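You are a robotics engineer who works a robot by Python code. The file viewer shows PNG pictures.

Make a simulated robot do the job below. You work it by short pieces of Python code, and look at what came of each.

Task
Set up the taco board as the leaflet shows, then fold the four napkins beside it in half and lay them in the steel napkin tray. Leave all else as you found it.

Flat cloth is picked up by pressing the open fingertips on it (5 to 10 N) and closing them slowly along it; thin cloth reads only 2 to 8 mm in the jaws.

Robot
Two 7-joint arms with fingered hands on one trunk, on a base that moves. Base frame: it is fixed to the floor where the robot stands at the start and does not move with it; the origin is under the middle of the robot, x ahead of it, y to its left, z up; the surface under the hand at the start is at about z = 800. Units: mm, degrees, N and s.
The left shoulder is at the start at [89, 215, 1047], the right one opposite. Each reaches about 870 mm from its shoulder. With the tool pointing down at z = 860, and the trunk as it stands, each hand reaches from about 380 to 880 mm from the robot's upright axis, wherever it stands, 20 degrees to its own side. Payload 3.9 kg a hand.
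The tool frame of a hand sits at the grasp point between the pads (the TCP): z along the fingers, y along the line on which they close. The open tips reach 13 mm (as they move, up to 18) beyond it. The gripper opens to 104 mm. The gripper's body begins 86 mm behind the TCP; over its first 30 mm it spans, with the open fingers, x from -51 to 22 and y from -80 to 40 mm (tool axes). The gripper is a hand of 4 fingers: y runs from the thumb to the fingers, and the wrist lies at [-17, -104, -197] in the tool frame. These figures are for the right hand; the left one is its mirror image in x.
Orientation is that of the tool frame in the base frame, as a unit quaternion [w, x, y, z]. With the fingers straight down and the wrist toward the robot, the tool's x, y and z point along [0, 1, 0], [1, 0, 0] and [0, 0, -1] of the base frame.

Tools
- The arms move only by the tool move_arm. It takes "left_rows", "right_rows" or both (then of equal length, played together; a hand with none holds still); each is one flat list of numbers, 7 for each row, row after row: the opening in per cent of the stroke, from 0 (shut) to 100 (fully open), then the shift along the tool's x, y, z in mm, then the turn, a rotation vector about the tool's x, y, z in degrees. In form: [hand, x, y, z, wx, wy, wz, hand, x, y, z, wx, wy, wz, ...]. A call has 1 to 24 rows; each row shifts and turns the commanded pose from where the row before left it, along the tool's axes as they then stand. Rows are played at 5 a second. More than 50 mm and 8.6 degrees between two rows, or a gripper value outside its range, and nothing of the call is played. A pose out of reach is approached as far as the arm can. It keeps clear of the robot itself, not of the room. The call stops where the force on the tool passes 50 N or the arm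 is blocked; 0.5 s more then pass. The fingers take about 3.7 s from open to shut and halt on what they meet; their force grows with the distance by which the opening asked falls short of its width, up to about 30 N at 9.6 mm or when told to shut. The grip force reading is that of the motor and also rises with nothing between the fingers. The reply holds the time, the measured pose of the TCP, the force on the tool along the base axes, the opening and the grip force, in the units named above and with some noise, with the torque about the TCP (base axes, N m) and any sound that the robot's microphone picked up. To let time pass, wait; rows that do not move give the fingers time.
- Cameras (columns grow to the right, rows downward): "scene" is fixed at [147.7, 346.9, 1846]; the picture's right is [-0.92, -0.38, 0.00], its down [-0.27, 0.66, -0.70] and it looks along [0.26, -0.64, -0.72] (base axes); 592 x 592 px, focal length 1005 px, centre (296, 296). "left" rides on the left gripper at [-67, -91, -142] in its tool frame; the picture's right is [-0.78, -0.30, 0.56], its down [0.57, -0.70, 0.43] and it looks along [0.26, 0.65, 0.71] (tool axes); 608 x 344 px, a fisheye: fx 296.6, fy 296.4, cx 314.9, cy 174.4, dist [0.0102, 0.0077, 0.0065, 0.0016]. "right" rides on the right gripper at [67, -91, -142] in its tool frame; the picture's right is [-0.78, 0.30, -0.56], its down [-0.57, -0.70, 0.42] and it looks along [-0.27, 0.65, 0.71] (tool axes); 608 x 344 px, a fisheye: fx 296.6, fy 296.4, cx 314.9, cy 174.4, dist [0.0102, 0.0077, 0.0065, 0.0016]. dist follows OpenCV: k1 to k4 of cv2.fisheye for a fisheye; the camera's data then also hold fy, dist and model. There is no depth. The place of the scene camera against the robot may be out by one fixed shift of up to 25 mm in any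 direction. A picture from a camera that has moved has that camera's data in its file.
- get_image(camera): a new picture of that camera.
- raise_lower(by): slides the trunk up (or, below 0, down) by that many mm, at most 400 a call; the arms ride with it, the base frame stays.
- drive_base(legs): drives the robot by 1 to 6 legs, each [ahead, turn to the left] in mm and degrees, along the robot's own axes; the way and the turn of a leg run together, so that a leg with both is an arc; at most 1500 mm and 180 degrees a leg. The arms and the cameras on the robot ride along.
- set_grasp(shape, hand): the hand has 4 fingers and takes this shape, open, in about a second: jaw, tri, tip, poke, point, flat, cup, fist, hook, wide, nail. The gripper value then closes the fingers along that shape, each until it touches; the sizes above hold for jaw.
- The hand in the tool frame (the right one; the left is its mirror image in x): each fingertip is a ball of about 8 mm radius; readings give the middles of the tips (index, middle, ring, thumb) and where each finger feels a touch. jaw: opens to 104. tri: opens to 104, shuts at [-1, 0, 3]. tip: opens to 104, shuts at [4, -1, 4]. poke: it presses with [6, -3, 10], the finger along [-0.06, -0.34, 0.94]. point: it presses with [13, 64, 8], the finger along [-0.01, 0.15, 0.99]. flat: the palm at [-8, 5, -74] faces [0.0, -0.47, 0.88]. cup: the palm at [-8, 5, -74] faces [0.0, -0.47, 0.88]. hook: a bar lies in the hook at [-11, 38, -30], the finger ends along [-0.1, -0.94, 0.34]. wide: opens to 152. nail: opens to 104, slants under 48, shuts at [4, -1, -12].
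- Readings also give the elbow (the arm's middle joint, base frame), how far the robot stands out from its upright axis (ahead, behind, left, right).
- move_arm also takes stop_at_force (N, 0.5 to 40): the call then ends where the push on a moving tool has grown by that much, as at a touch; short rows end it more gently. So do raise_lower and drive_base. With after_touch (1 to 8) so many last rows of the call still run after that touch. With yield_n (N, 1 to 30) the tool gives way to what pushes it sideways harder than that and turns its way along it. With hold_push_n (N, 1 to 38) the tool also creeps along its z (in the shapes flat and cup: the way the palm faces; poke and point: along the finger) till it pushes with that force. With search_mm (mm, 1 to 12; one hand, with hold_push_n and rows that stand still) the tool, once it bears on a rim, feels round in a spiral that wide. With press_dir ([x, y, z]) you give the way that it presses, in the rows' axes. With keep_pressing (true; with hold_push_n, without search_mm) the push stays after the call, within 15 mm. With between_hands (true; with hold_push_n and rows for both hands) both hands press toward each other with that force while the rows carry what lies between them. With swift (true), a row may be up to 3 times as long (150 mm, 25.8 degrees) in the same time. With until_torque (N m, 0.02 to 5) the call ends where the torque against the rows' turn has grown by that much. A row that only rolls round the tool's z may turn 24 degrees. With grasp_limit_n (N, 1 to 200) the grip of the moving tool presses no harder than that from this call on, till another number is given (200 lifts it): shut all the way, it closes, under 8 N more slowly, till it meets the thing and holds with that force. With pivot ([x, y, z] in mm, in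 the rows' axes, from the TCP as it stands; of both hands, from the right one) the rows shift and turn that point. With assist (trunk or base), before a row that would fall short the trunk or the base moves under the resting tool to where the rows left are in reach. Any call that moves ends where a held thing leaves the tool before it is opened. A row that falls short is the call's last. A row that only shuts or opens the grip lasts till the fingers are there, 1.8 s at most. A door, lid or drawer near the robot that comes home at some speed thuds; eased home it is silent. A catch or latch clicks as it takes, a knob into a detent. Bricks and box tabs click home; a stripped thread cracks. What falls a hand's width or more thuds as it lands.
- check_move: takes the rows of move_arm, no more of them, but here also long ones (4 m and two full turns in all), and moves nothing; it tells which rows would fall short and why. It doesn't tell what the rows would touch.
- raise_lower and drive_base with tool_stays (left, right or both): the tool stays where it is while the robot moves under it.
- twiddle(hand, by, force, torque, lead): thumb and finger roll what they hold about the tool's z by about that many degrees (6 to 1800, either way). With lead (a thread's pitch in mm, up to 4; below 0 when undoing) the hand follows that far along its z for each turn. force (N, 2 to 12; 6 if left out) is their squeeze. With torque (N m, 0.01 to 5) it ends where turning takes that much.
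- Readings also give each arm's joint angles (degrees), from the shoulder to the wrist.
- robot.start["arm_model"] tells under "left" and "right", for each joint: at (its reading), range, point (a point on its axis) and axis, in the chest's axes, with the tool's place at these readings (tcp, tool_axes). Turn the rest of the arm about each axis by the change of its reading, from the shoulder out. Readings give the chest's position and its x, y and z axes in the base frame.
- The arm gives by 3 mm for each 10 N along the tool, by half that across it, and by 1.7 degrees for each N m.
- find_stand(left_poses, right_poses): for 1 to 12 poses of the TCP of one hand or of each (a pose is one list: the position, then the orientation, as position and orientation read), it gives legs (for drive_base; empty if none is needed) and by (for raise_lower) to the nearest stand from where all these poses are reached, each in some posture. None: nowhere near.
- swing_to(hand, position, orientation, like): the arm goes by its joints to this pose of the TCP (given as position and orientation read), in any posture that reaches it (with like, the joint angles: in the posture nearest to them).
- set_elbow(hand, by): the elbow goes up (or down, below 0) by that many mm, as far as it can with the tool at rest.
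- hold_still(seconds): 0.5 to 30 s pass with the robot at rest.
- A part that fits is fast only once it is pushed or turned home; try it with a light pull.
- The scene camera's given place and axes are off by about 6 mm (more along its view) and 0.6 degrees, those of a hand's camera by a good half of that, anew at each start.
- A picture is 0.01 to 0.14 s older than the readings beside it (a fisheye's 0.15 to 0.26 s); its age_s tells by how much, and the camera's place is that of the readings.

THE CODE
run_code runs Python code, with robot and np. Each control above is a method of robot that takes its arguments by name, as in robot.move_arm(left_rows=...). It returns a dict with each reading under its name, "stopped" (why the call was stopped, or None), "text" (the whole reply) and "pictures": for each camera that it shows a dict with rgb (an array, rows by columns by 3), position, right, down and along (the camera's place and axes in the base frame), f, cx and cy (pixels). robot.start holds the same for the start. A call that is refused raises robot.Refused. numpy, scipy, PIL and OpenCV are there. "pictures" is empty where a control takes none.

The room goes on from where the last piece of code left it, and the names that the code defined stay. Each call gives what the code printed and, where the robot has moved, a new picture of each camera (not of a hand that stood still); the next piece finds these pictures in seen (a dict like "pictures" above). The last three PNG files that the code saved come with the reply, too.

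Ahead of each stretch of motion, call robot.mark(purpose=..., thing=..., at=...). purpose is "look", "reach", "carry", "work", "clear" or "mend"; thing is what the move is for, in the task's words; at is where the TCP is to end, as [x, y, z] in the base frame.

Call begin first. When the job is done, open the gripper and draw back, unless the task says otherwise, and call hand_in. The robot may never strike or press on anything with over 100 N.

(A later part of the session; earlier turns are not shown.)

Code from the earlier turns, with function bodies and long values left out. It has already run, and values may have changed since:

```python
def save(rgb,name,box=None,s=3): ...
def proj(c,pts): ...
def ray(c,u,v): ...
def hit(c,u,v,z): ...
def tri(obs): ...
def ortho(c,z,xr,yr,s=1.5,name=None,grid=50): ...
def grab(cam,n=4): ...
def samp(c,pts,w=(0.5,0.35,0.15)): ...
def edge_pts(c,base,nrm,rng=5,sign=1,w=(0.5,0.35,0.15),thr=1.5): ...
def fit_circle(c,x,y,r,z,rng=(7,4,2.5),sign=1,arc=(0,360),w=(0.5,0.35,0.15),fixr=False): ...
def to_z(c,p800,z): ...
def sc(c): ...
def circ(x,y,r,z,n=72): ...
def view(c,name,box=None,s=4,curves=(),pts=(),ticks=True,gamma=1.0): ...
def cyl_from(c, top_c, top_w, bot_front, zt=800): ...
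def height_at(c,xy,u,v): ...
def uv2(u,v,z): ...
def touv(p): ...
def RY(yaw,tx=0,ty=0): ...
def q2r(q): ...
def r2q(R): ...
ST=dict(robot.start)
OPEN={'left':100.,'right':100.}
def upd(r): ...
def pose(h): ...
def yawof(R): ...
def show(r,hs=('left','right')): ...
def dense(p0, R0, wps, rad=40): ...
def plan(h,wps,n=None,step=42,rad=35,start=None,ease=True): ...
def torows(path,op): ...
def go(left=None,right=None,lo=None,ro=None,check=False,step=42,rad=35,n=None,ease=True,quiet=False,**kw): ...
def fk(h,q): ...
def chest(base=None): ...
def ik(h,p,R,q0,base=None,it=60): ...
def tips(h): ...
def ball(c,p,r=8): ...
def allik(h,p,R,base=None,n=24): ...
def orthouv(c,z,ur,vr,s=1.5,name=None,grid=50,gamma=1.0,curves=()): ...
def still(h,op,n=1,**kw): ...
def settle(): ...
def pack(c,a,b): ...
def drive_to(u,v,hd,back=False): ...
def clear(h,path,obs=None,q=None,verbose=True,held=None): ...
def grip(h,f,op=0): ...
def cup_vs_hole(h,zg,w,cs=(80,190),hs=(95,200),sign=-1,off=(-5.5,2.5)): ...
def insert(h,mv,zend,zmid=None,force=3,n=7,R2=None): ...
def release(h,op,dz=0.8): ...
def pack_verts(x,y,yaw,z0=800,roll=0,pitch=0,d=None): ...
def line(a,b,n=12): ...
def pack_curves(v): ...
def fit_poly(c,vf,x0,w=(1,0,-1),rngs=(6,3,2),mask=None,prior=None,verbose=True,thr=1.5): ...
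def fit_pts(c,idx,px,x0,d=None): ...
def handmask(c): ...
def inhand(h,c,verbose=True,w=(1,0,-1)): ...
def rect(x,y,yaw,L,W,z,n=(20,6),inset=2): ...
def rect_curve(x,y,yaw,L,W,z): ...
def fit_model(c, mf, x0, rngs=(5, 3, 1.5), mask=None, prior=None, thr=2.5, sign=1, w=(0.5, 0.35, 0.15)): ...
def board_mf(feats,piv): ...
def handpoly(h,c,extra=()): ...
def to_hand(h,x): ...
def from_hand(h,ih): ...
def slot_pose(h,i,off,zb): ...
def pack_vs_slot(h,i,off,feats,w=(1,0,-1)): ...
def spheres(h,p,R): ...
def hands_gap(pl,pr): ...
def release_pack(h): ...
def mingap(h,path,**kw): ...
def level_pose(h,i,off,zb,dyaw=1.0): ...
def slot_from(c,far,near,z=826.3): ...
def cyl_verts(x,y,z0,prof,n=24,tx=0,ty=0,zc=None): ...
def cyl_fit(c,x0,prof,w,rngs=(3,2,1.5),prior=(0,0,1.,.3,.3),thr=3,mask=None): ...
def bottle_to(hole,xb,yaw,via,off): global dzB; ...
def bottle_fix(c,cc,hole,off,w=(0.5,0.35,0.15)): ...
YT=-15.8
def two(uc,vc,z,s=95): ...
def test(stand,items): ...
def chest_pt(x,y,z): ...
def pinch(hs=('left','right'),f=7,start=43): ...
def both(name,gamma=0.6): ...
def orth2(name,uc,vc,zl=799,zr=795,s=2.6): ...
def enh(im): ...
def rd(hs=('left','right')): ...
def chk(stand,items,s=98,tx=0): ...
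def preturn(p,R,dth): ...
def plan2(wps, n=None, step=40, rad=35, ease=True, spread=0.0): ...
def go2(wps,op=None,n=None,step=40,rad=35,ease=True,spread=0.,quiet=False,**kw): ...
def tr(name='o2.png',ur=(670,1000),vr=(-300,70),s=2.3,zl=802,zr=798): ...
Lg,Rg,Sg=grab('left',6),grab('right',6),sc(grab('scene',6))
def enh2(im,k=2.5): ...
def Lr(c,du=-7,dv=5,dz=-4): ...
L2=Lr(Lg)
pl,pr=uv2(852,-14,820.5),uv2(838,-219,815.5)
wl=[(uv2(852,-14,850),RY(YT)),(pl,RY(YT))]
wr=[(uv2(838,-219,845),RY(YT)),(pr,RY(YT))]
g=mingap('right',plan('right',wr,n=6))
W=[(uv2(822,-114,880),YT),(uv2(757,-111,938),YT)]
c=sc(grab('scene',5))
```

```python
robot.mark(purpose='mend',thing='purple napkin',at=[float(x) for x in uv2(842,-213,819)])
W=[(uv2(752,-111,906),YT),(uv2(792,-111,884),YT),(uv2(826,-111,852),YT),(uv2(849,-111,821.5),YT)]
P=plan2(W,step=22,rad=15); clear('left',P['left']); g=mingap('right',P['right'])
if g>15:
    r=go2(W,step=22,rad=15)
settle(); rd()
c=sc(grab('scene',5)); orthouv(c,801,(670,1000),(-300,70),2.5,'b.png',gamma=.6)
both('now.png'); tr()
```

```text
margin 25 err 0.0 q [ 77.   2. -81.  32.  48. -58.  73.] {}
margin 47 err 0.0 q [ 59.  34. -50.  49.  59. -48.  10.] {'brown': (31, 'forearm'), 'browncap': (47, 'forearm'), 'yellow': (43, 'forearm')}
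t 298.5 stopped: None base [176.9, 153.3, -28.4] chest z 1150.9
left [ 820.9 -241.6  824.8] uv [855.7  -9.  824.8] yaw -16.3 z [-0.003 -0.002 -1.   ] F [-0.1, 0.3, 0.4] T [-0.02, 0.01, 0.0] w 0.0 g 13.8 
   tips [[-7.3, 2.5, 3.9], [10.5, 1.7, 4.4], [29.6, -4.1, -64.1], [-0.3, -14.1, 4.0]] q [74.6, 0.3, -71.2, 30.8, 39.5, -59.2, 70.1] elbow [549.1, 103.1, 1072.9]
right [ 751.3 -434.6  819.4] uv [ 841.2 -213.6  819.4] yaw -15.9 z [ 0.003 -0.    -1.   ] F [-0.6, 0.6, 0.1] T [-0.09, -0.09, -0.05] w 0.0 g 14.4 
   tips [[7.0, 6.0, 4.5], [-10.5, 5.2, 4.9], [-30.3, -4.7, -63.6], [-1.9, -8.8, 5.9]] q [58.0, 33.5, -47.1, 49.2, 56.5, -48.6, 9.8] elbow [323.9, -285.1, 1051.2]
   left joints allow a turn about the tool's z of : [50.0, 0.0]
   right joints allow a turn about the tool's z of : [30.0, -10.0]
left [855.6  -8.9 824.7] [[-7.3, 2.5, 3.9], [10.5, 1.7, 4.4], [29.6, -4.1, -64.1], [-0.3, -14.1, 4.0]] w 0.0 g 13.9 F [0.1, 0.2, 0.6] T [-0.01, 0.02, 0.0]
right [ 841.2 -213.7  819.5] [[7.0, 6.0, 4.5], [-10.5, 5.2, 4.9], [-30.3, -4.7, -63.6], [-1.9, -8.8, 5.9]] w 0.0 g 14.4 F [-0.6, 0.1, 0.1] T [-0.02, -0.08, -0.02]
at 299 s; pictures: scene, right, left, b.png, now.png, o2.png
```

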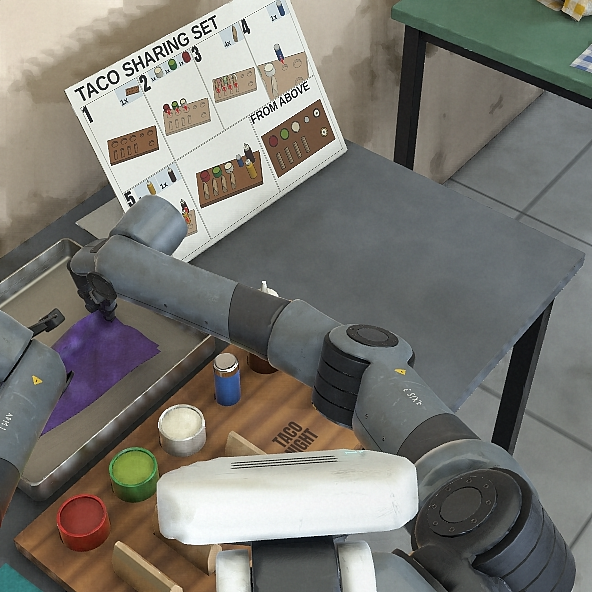

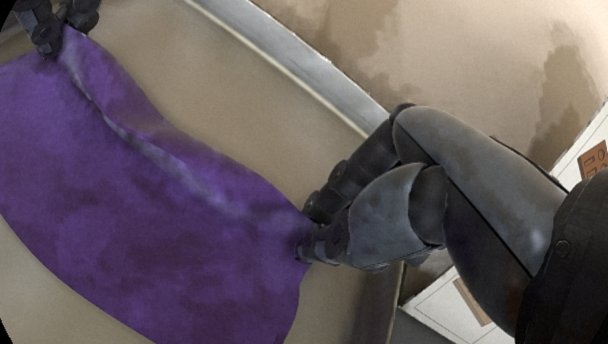

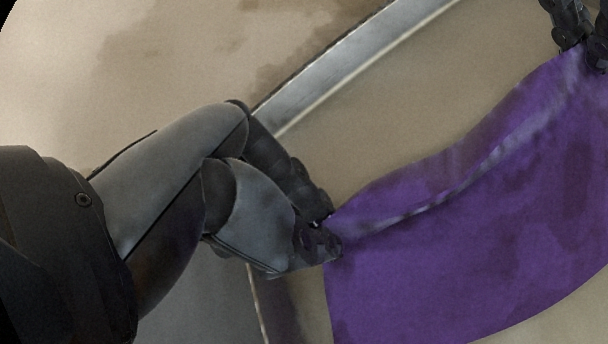

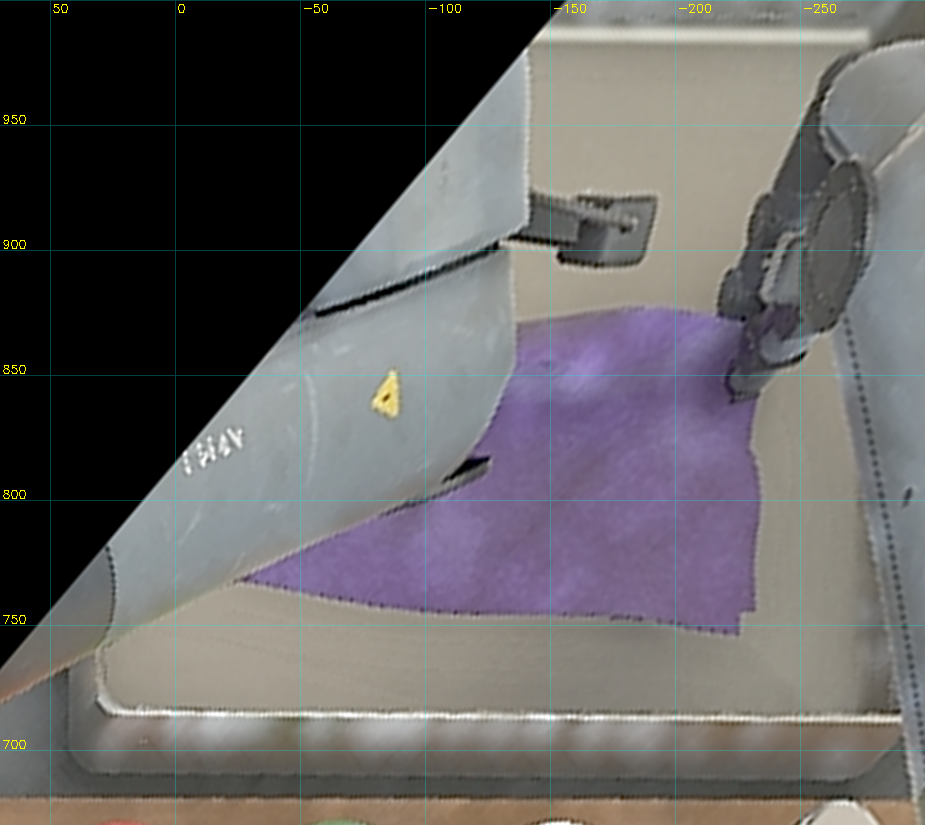

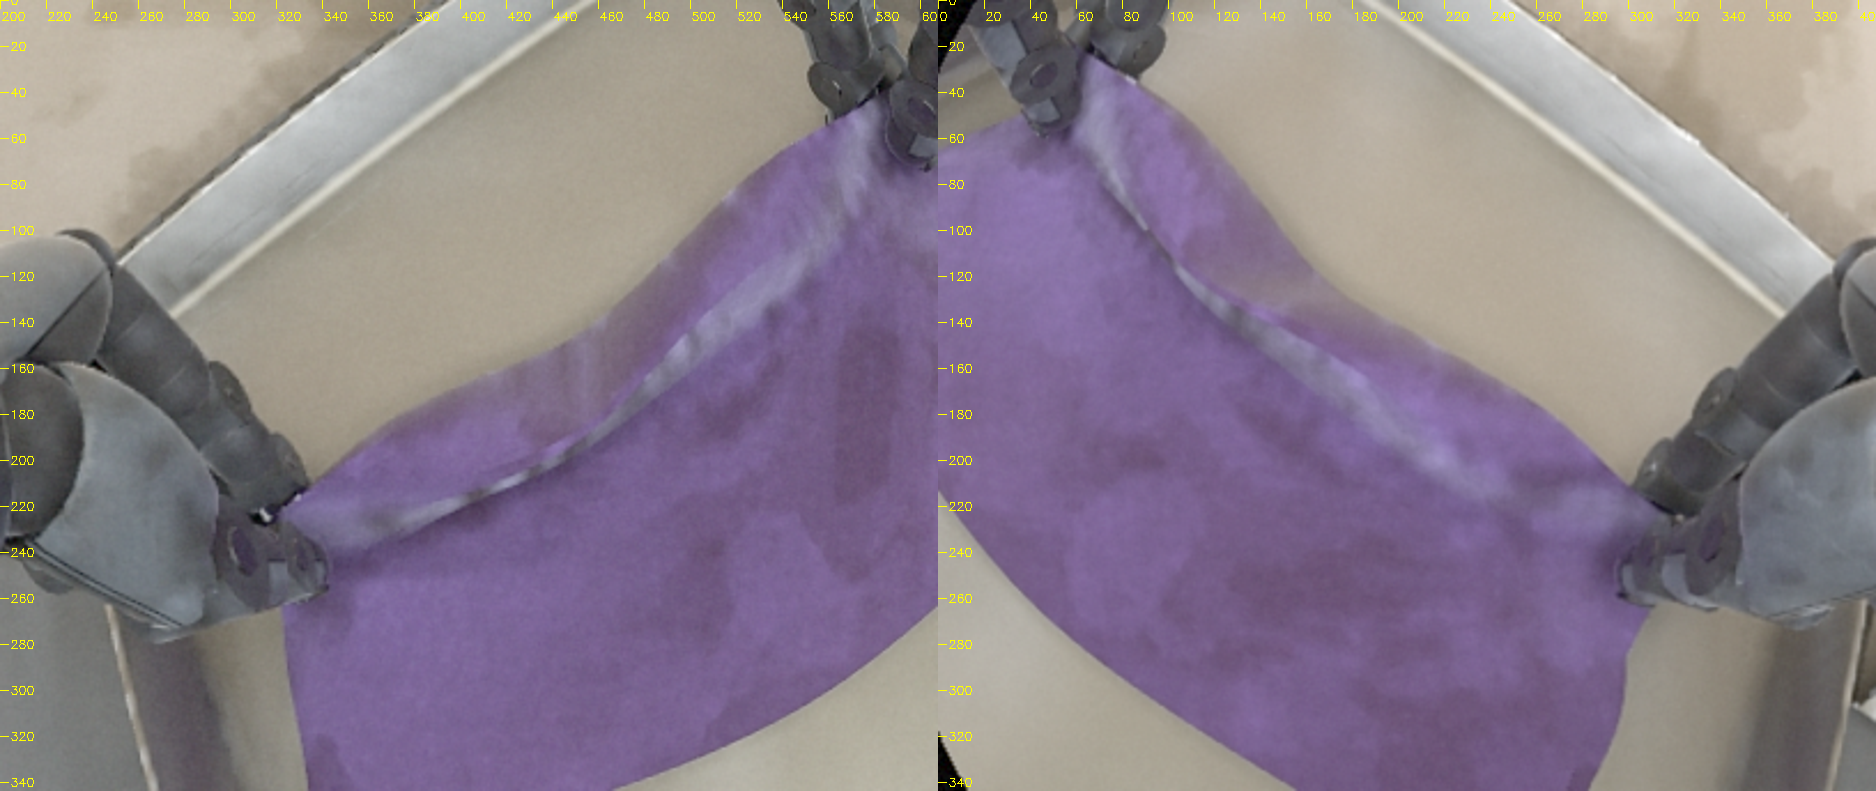

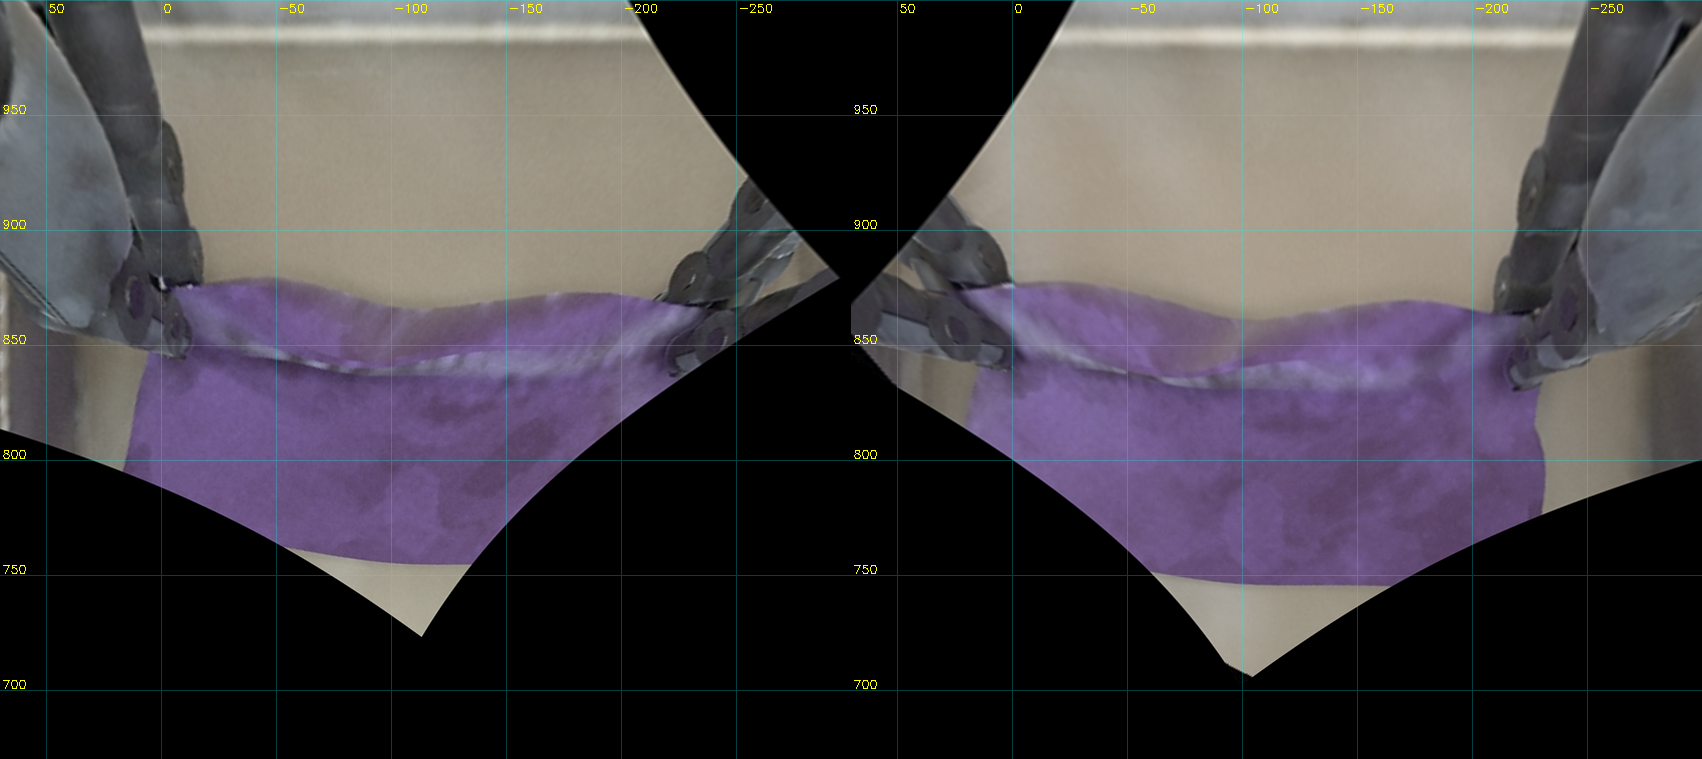

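```python
def rows_from(h,poses,ops):
    P=[pose(h)]+poses; return torows(P,np.array(ops,float)),P
def release_path(h,sweep=24,rise=9,tilt=-11):
    p,R=pose(h); u,v,z=touv(p); out=[]
    for i in range(1,6): t=i/5; out.append((uv2(u+16*t,v,z+2.5*t),RY(YT,-4*t)))
    for i in range(1,4): t=i/3; out.append((uv2(u+16+sweep*t,v,z+2.5+rise*t),RY(YT,-4+(tilt+4)*t)))
    out.append((uv2(u+16+sweep,v,z+30),RY(YT,tilt+1)))
    out.append((uv2(u+22,v,z+62),RY(YT,-5)))
    out.append((uv2(u-2,v,z+90),RY(YT,-1)))
    out.append((uv2(u-14,v,z+100),RY(YT,0)))
    return [(p,R)]+out
Pl,Pr=release_path('left'),release_path('right')
clear('left',Pl); g=mingap('right',Pr)
print(robot.check_move(left_rows=torows(Pl,30),right_rows=torows(Pr,30))['text'])
```

```text
margin 19 err 0.0 q [ 87.  16. -84.  56.  57. -68.  80.] {}
margin 41 err 0.0 q [ 60.  43. -44.  65.  58. -61.  15.] {'brown': (31, 'forearm'), 'browncap': (42, 'forearm'), 'yellow': (49, 'forearm')}
every row is in reach
left fingertips at the last pose, as now bent (base frame): [[808.0, -245.0, 920.0], [812.0, -228.0, 919.0], [812.0, -208.0, 989.0], [794.0, -234.0, 920.0]]
right fingertips at the last pose, as now bent (base frame): [[746.0, -426.0, 915.0], [740.0, -443.0, 915.0], [726.0, -459.0, 984.0], [730.0, -430.0, 915.0]]
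at 299 s; pictures: scene
```

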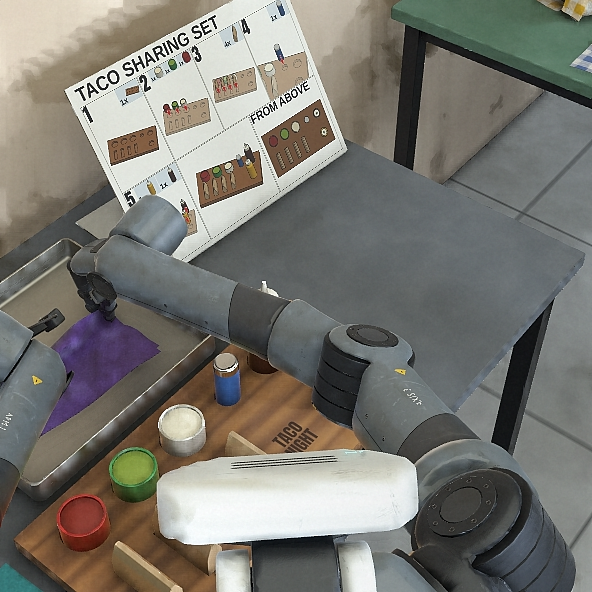

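```python
robot.mark(purpose='clear',thing='purple napkin',at=[float(x) for x in Pr[-1][0]])
ops=[34]*8+[40,50,60,70]
r=upd(robot.move_arm(left_rows=torows(Pl,ops),right_rows=torows(Pr,ops))); OPEN['left']=OPEN['right']=70.; show(r)
settle()
c=sc(grab('scene',5)); orthouv(c,801,(670,1000),(-300,70),2.5,'b.png',gamma=.6)
both('now.png'); tr()
```

```text
t 301.9 stopped: None base [176.9, 153.3, -28.5] chest z 1150.2
left [ 807.7 -237.7  924.4] uv [841.9  -8.8 924.4] yaw -15.6 z [ 0.006  0.005 -1.   ] F [0.0, 0.1, 0.0] T [-0.01, 0.0, 0.01] w 73.4 g 0.1 
   tips [[-11.3, 43.8, 3.7], [11.1, 44.4, 4.3], [29.3, -7.3, -54.3], [-0.1, -45.0, 3.1]] q [97.4, 16.9, -102.4, 58.0, 72.7, -60.3, 85.0] elbow [594.1, 131.2, 1193.0]
right [ 738.3 -430.8  919.5] uv [ 827.7 -213.5  919.5] yaw -15.8 z [ 0.002  0.001 -1.   ] F [-0.3, 0.2, -0.1] T [-0.02, -0.06, -0.02] w 73.2 g 0.1 
   tips [[11.3, 43.6, 2.7], [-10.9, 43.5, 2.7], [-30.6, -6.8, -54.3], [-0.3, -45.5, 3.3]] q [59.9, 43.2, -44.4, 65.3, 58.2, -60.3, 15.5] elbow [297.9, -316.9, 1081.2]
   left joints allow a turn about the tool's z of : [70.0, -20.0]
   right joints allow a turn about the tool's z of : [30.0, -30.0]
at 302 s; pictures: scene, right, left, b.png, now.png, o2.png
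```

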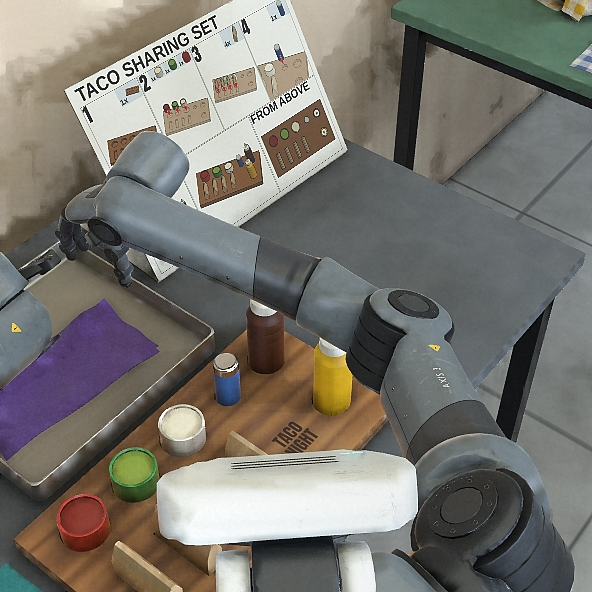

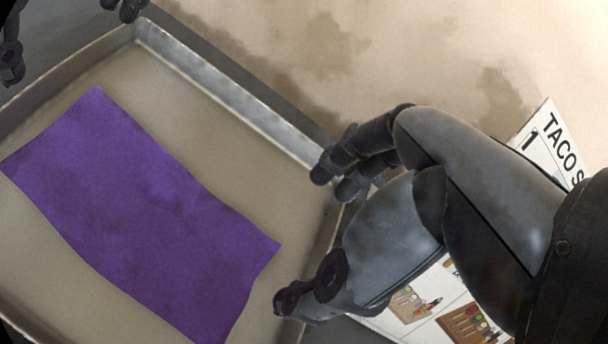

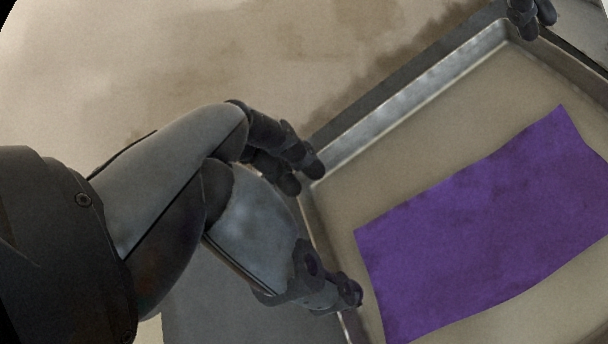

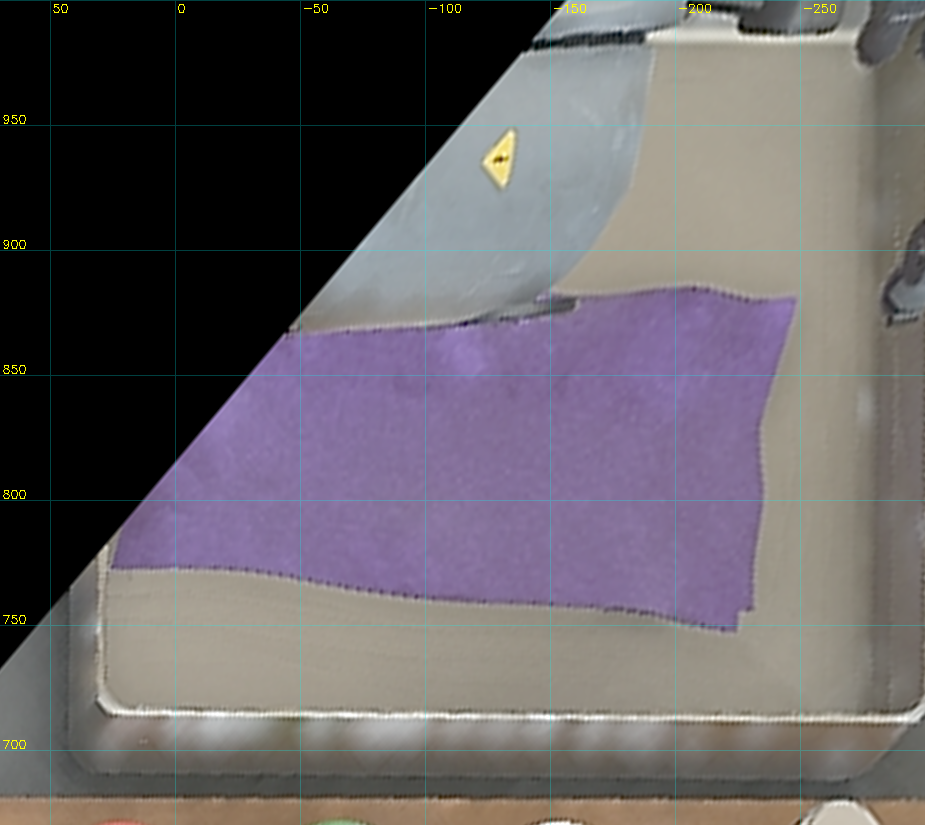

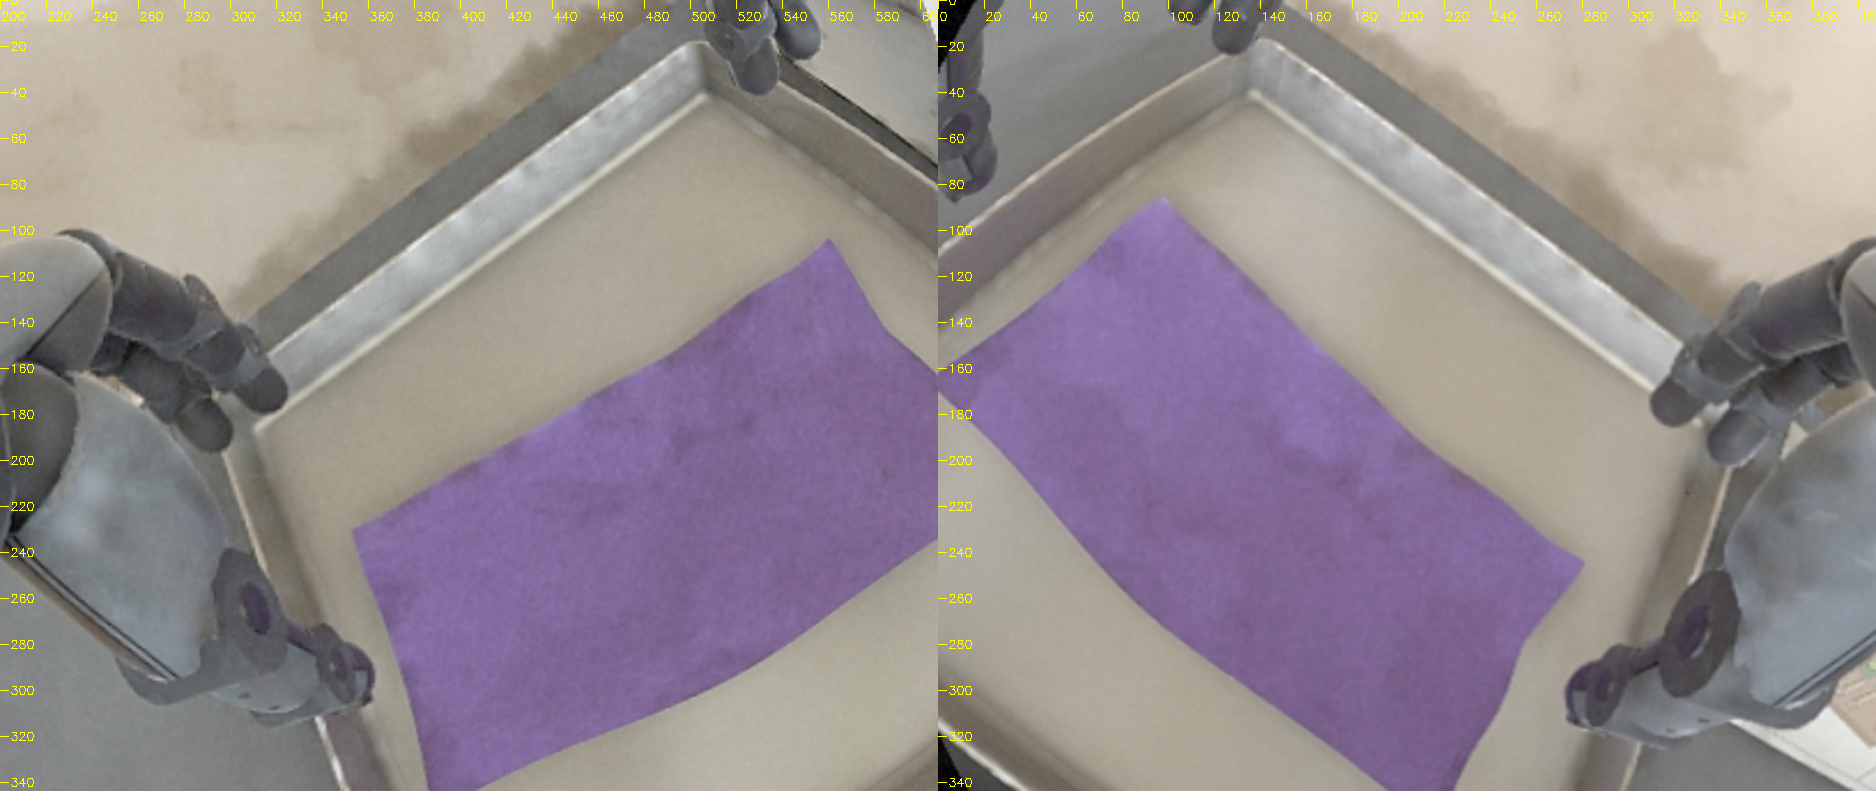

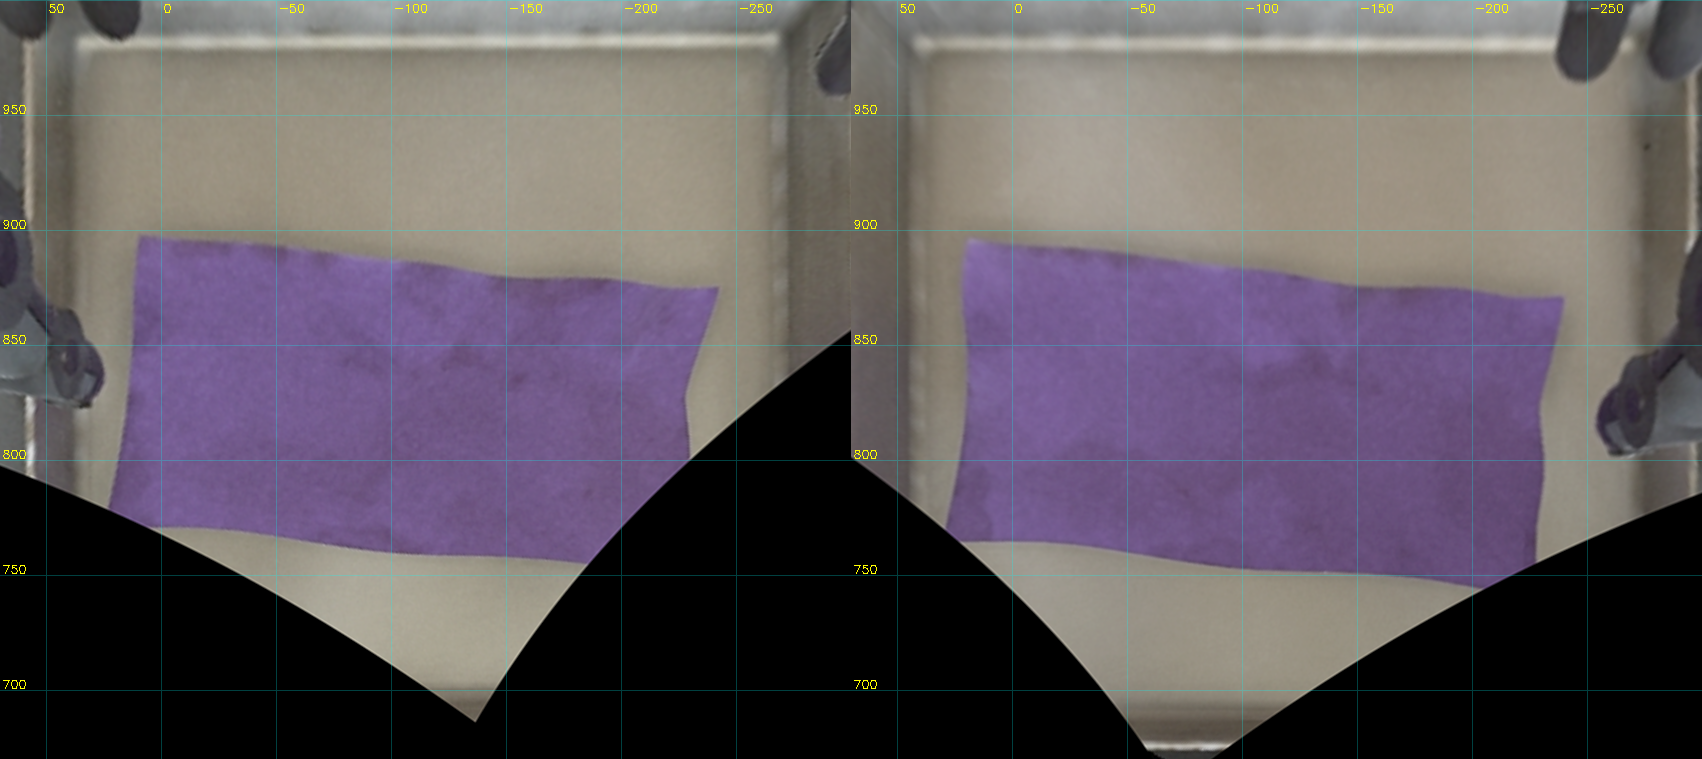

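```python
robot.mark(purpose='reach',thing='cream napkin',at=[float(x) for x in uv2(838,438,807)])
hd=ST['robot x, y, heading'][2]
r=upd(robot.drive_base(legs=[[0,float(YT+16-hd)]])); show(r)
wl=[(uv2(832,634,895),RY(YT,-.8))]; wr=[(uv2(825,438,890),RY(YT,-.3))]
n=9
Pl,Pr=plan('left',wl,n=n),plan('right',wr,n=n)
print(hands_gap(Pl,Pr)); clear('left',Pl); clear('right',Pr)
go(left=wl,right=wr,n=n,check=True)
```

```text
t 304.4 stopped: None base [182.1, 158.3, 0.3] chest z 1150.2
left [919.  111.6 924. ] uv [853.9 357.6 924. ] yaw 13.1 z [ 0.002  0.006 -1.   ] F [-0.2, 0.2, -0.1] T [-0.03, -0.02, -0.01] w 73.4 g 0.1 
   tips [[-11.3, 43.8, 3.7], [11.1, 44.4, 4.3], [29.3, -7.3, -54.3], [-0.1, -45.0, 3.1]] q [97.3, 16.7, -102.2, 57.6, 72.7, -60.3, 84.7] elbow [554.9, 334.1, 1191.9]
right [950.9 -91.4 919.1] uv [939.9 171.  919.1] yaw 12.9 z [-0.002  0.001 -1.   ] F [-0.2, 0.0, -0.1] T [0.0, -0.04, -0.01] w 73.5 g 0.3 
   tips [[11.3, 43.6, 2.7], [-10.9, 43.5, 2.7], [-30.6, -6.8, -54.3], [-0.3, -45.5, 3.3]] q [59.9, 43.2, -44.3, 65.2, 58.3, -60.3, 15.3] elbow [510.1, -201.0, 1081.0]
(17, 6, 'cam', 'cam')
margin 40 err 0.0 q [ 75.  44. -75.  55.  81. -44.  14.] {}
margin 33 err 0.0 q [ 74.  10. -65.  52.  35. -75.  76.] {}
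9 rows; every row is in reach
left fingertips at the last pose, as now bent (base frame): [[1012.0, 362.0, 892.0], [1018.0, 383.0, 892.0], [974.0, 415.0, 949.0], [930.0, 396.0, 891.0]]
right fingertips at the last pose, as now bent (base frame): [[959.0, 196.0, 887.0], [953.0, 175.0, 887.0], [898.0, 171.0, 944.0], [870.0, 210.0, 887.0]]
at 304 s; pictures: scene, right, left
```

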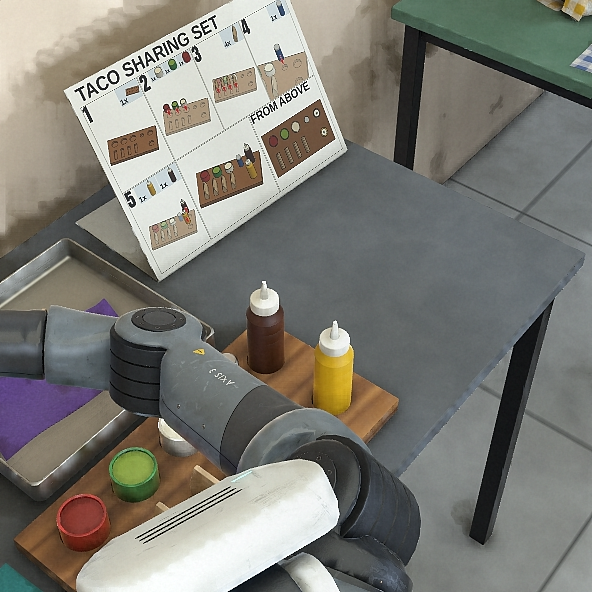

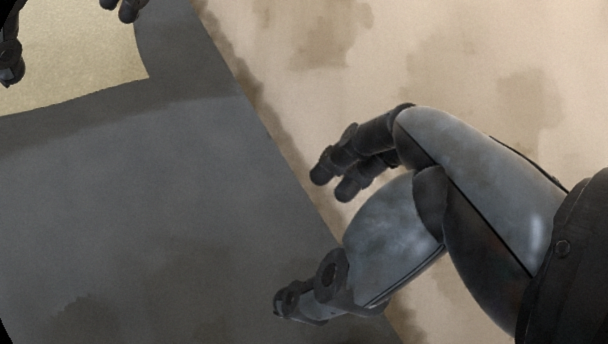

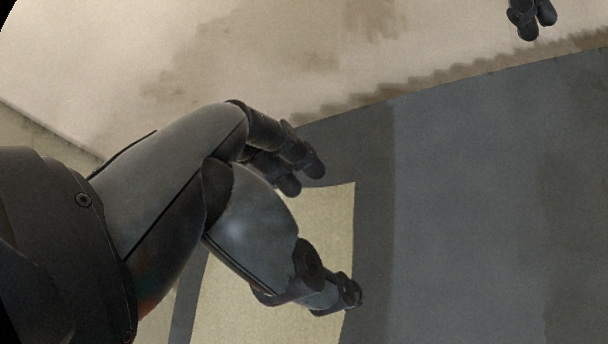

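```python
r=go(left=wl,right=wr,n=n,lo=90,ro=90)
settle()
both('now.png'); Lg,Rg=orth2('o2.png',826,536)
```

```text
t 306.8 stopped: None base [182.1, 158.3, 0.3] chest z 1149.9
left [973.3 383.4 894.9] uv [832.1 633.9 894.9] yaw -15.9 z [ 0.014 -0.002 -1.   ] F [0.1, 0.0, 0.1] T [0.0, 0.03, 0.0] w 93.5 g 0.0 
   tips [[-11.9, 53.5, 3.8], [11.2, 55.3, 4.5], [29.3, -7.3, -54.3], [-0.1, -54.8, 3.1]] q [83.1, 44.7, -92.4, 55.6, 94.5, -37.1, 14.4] elbow [535.1, 487.0, 1166.8]
right [913.3 197.6 890.6] uv [825.  438.8 890.6] yaw -16.0 z [ 0.004  0.001 -1.   ] F [-0.5, -0.3, -0.4] T [0.04, -0.11, 0.02] w 92.1 g 0.0 
   tips [[11.5, 55.2, 3.4], [-11.3, 54.5, 3.9], [-30.6, -6.8, -54.3], [-0.2, -56.2, 1.8]] q [71.2, 7.6, -58.7, 51.2, 28.4, -76.5, 73.3] elbow [538.8, -14.0, 1069.1]
   left joints allow a turn about the tool's z of : [20.0, -30.0]
   right joints allow a turn about the tool's z of : [20.0, -80.0]
at 307 s; pictures: scene, right, left, now.png, o2.png
```

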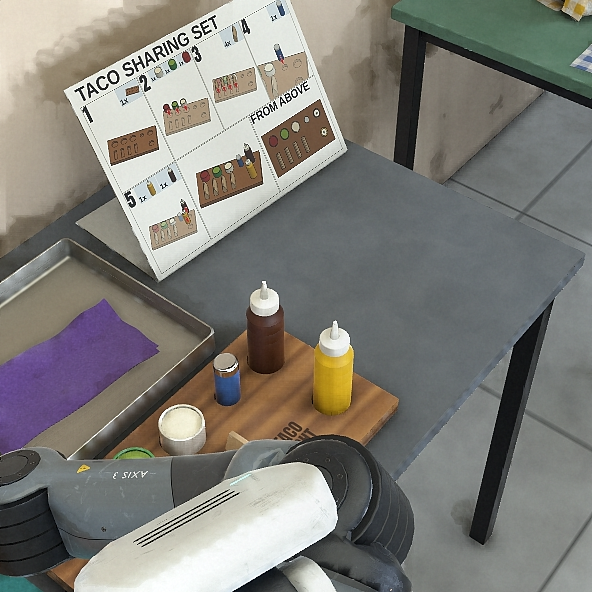

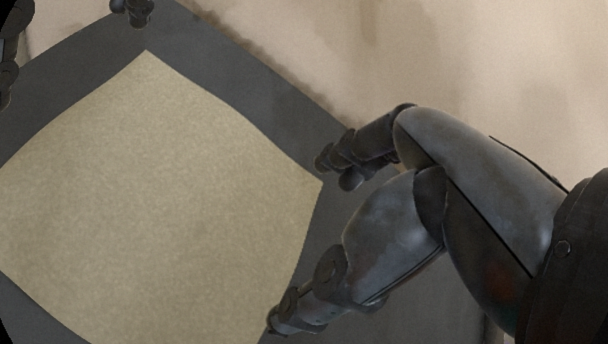

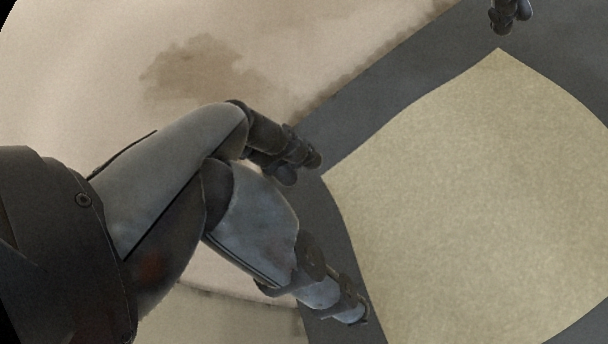

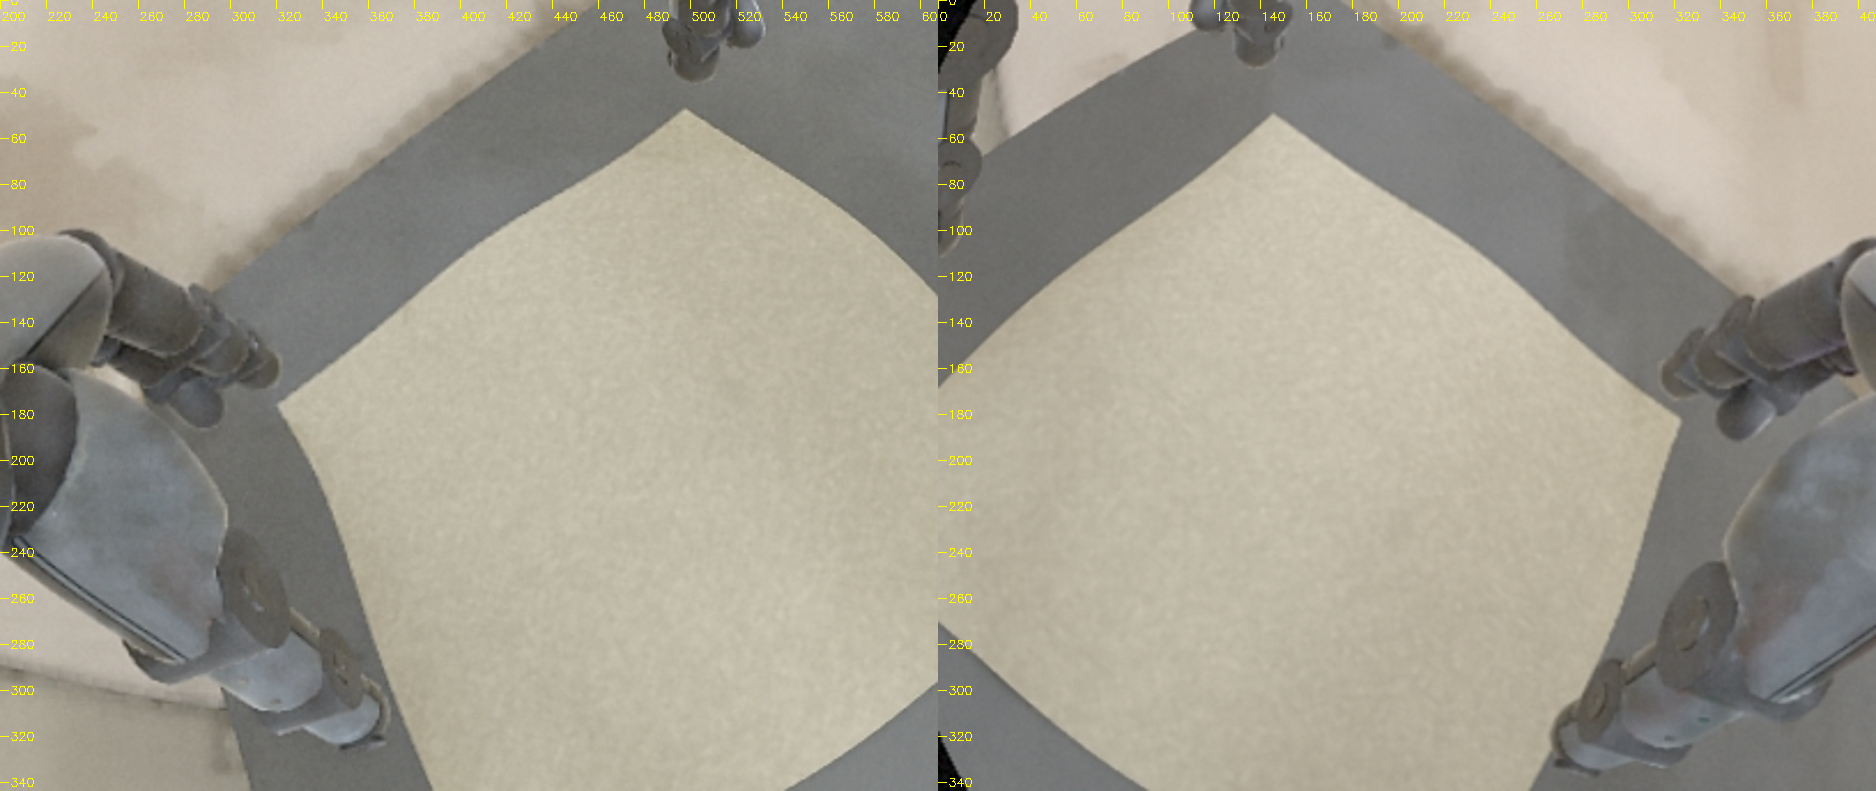

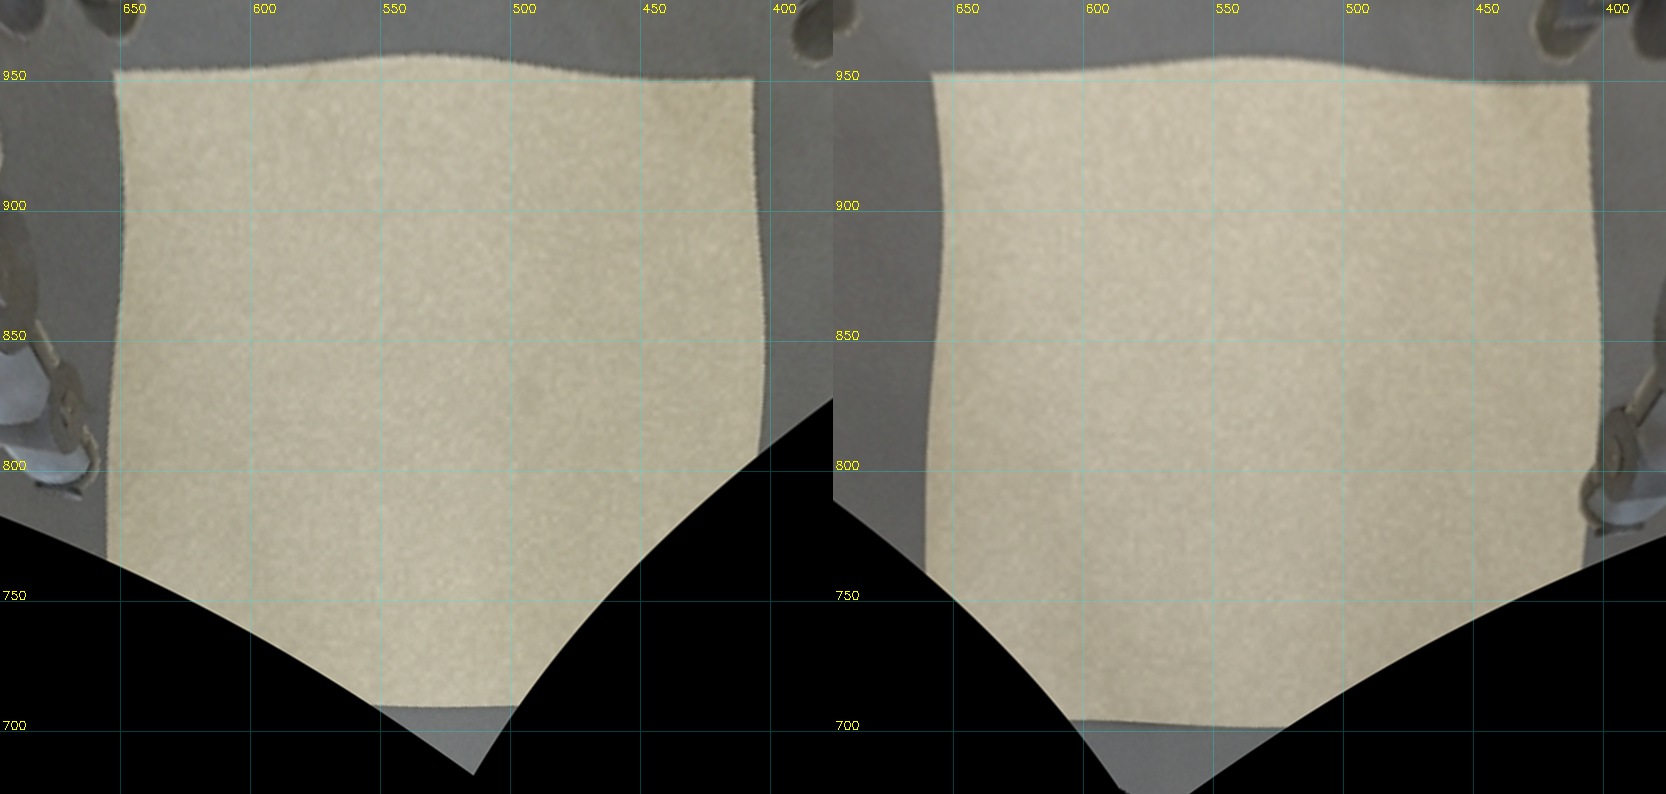

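```python
def land(ul,vl,ur_,vr_,zl=817,zr=812,tl=-.8,tr_=-.2,op=90,n=5):
    pl,pr=uv2(ul,vl,zl),uv2(ur_,vr_,zr)
    r=go(left=[(pl,RY(YT,tl))],right=[(pr,RY(YT,tr_))],lo=op,ro=op,n=n,quiet=True)
    T0={h:(np.array(ST[h+'_wrist_torque']),np.array(ST[h+'_contact_force'])) for h in ('left','right')}; rd()
    r=still(('left','right'),op,5,hold_push_n=8); print(r['stopped']); rd()
    for h in T0:
        T=np.array(ST[h+'_wrist_torque'])-T0[h][0]; F=np.array(ST[h+'_contact_force'])-T0[h][1]
        print(h,'centre of pressure u,v',touv([-T[1]/F[2]*1000,T[0]/F[2]*1000,0]))
    return r
robot.mark(purpose='reach',thing='cream napkin',at=[float(x) for x in uv2(844.5,428,807)])
r=land(850.5,631,844.5,428)
both('now.png'); Lg,Rg=orth2('o2.png',826,536)
```

```text
left [849.5 630.6 817.4] [[-11.9, 53.5, 3.8], [11.2, 55.3, 4.5], [29.3, -7.3, -54.3], [-0.1, -54.8, 3.1]] w 93.5 g 0.0 F [0.1, 0.0, 0.1] T [0.01, 0.04, 0.01]
right [844.6 427.4 812.2] [[11.5, 55.2, 3.4], [-11.3, 54.5, 3.9], [-30.6, -6.8, -54.3], [-0.2, -56.2, 1.8]] w 92.1 g 0.1 F [-0.4, -0.2, -0.3] T [0.03, -0.08, 0.02]
None
left [847.6 630.8 813. ] [[-11.9, 53.5, 3.8], [11.2, 55.3, 4.5], [29.3, -7.3, -54.3], [-0.1, -54.8, 3.1]] w 93.5 g 0.1 F [-0.1, 0.1, 0.1] T [0.0, 0.01, 0.01]
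right [845.  428.  808.6] [[11.5, 55.2, 3.4], [-11.3, 54.5, 3.9], [-30.6, -6.8, -54.3], [-0.2, -56.2, 1.8]] w 92.1 g 0.1 F [-0.4, 0.0, -0.3] T [0.0, -0.09, 0.0]
code108:8: RuntimeWarning: divide by zero encountered in scalar divide
  print(h,'centre of pressure u,v',touv([-T[1]/F[2]*1000,T[0]/F[2]*1000,0]))
code7:5: RuntimeWarning: invalid value encountered in matmul
  def touv(p): p=np.array(list(p[:2])+[p[2] if len(p)>2 else 0],float); return np.array([p@U,p@V,p[2]]).round(1)
left centre of pressure u,v [inf nan  0.]
right centre of pressure u,v [inf nan  0.]
at 311 s; pictures: scene, right, left, now.png, o2.png
```

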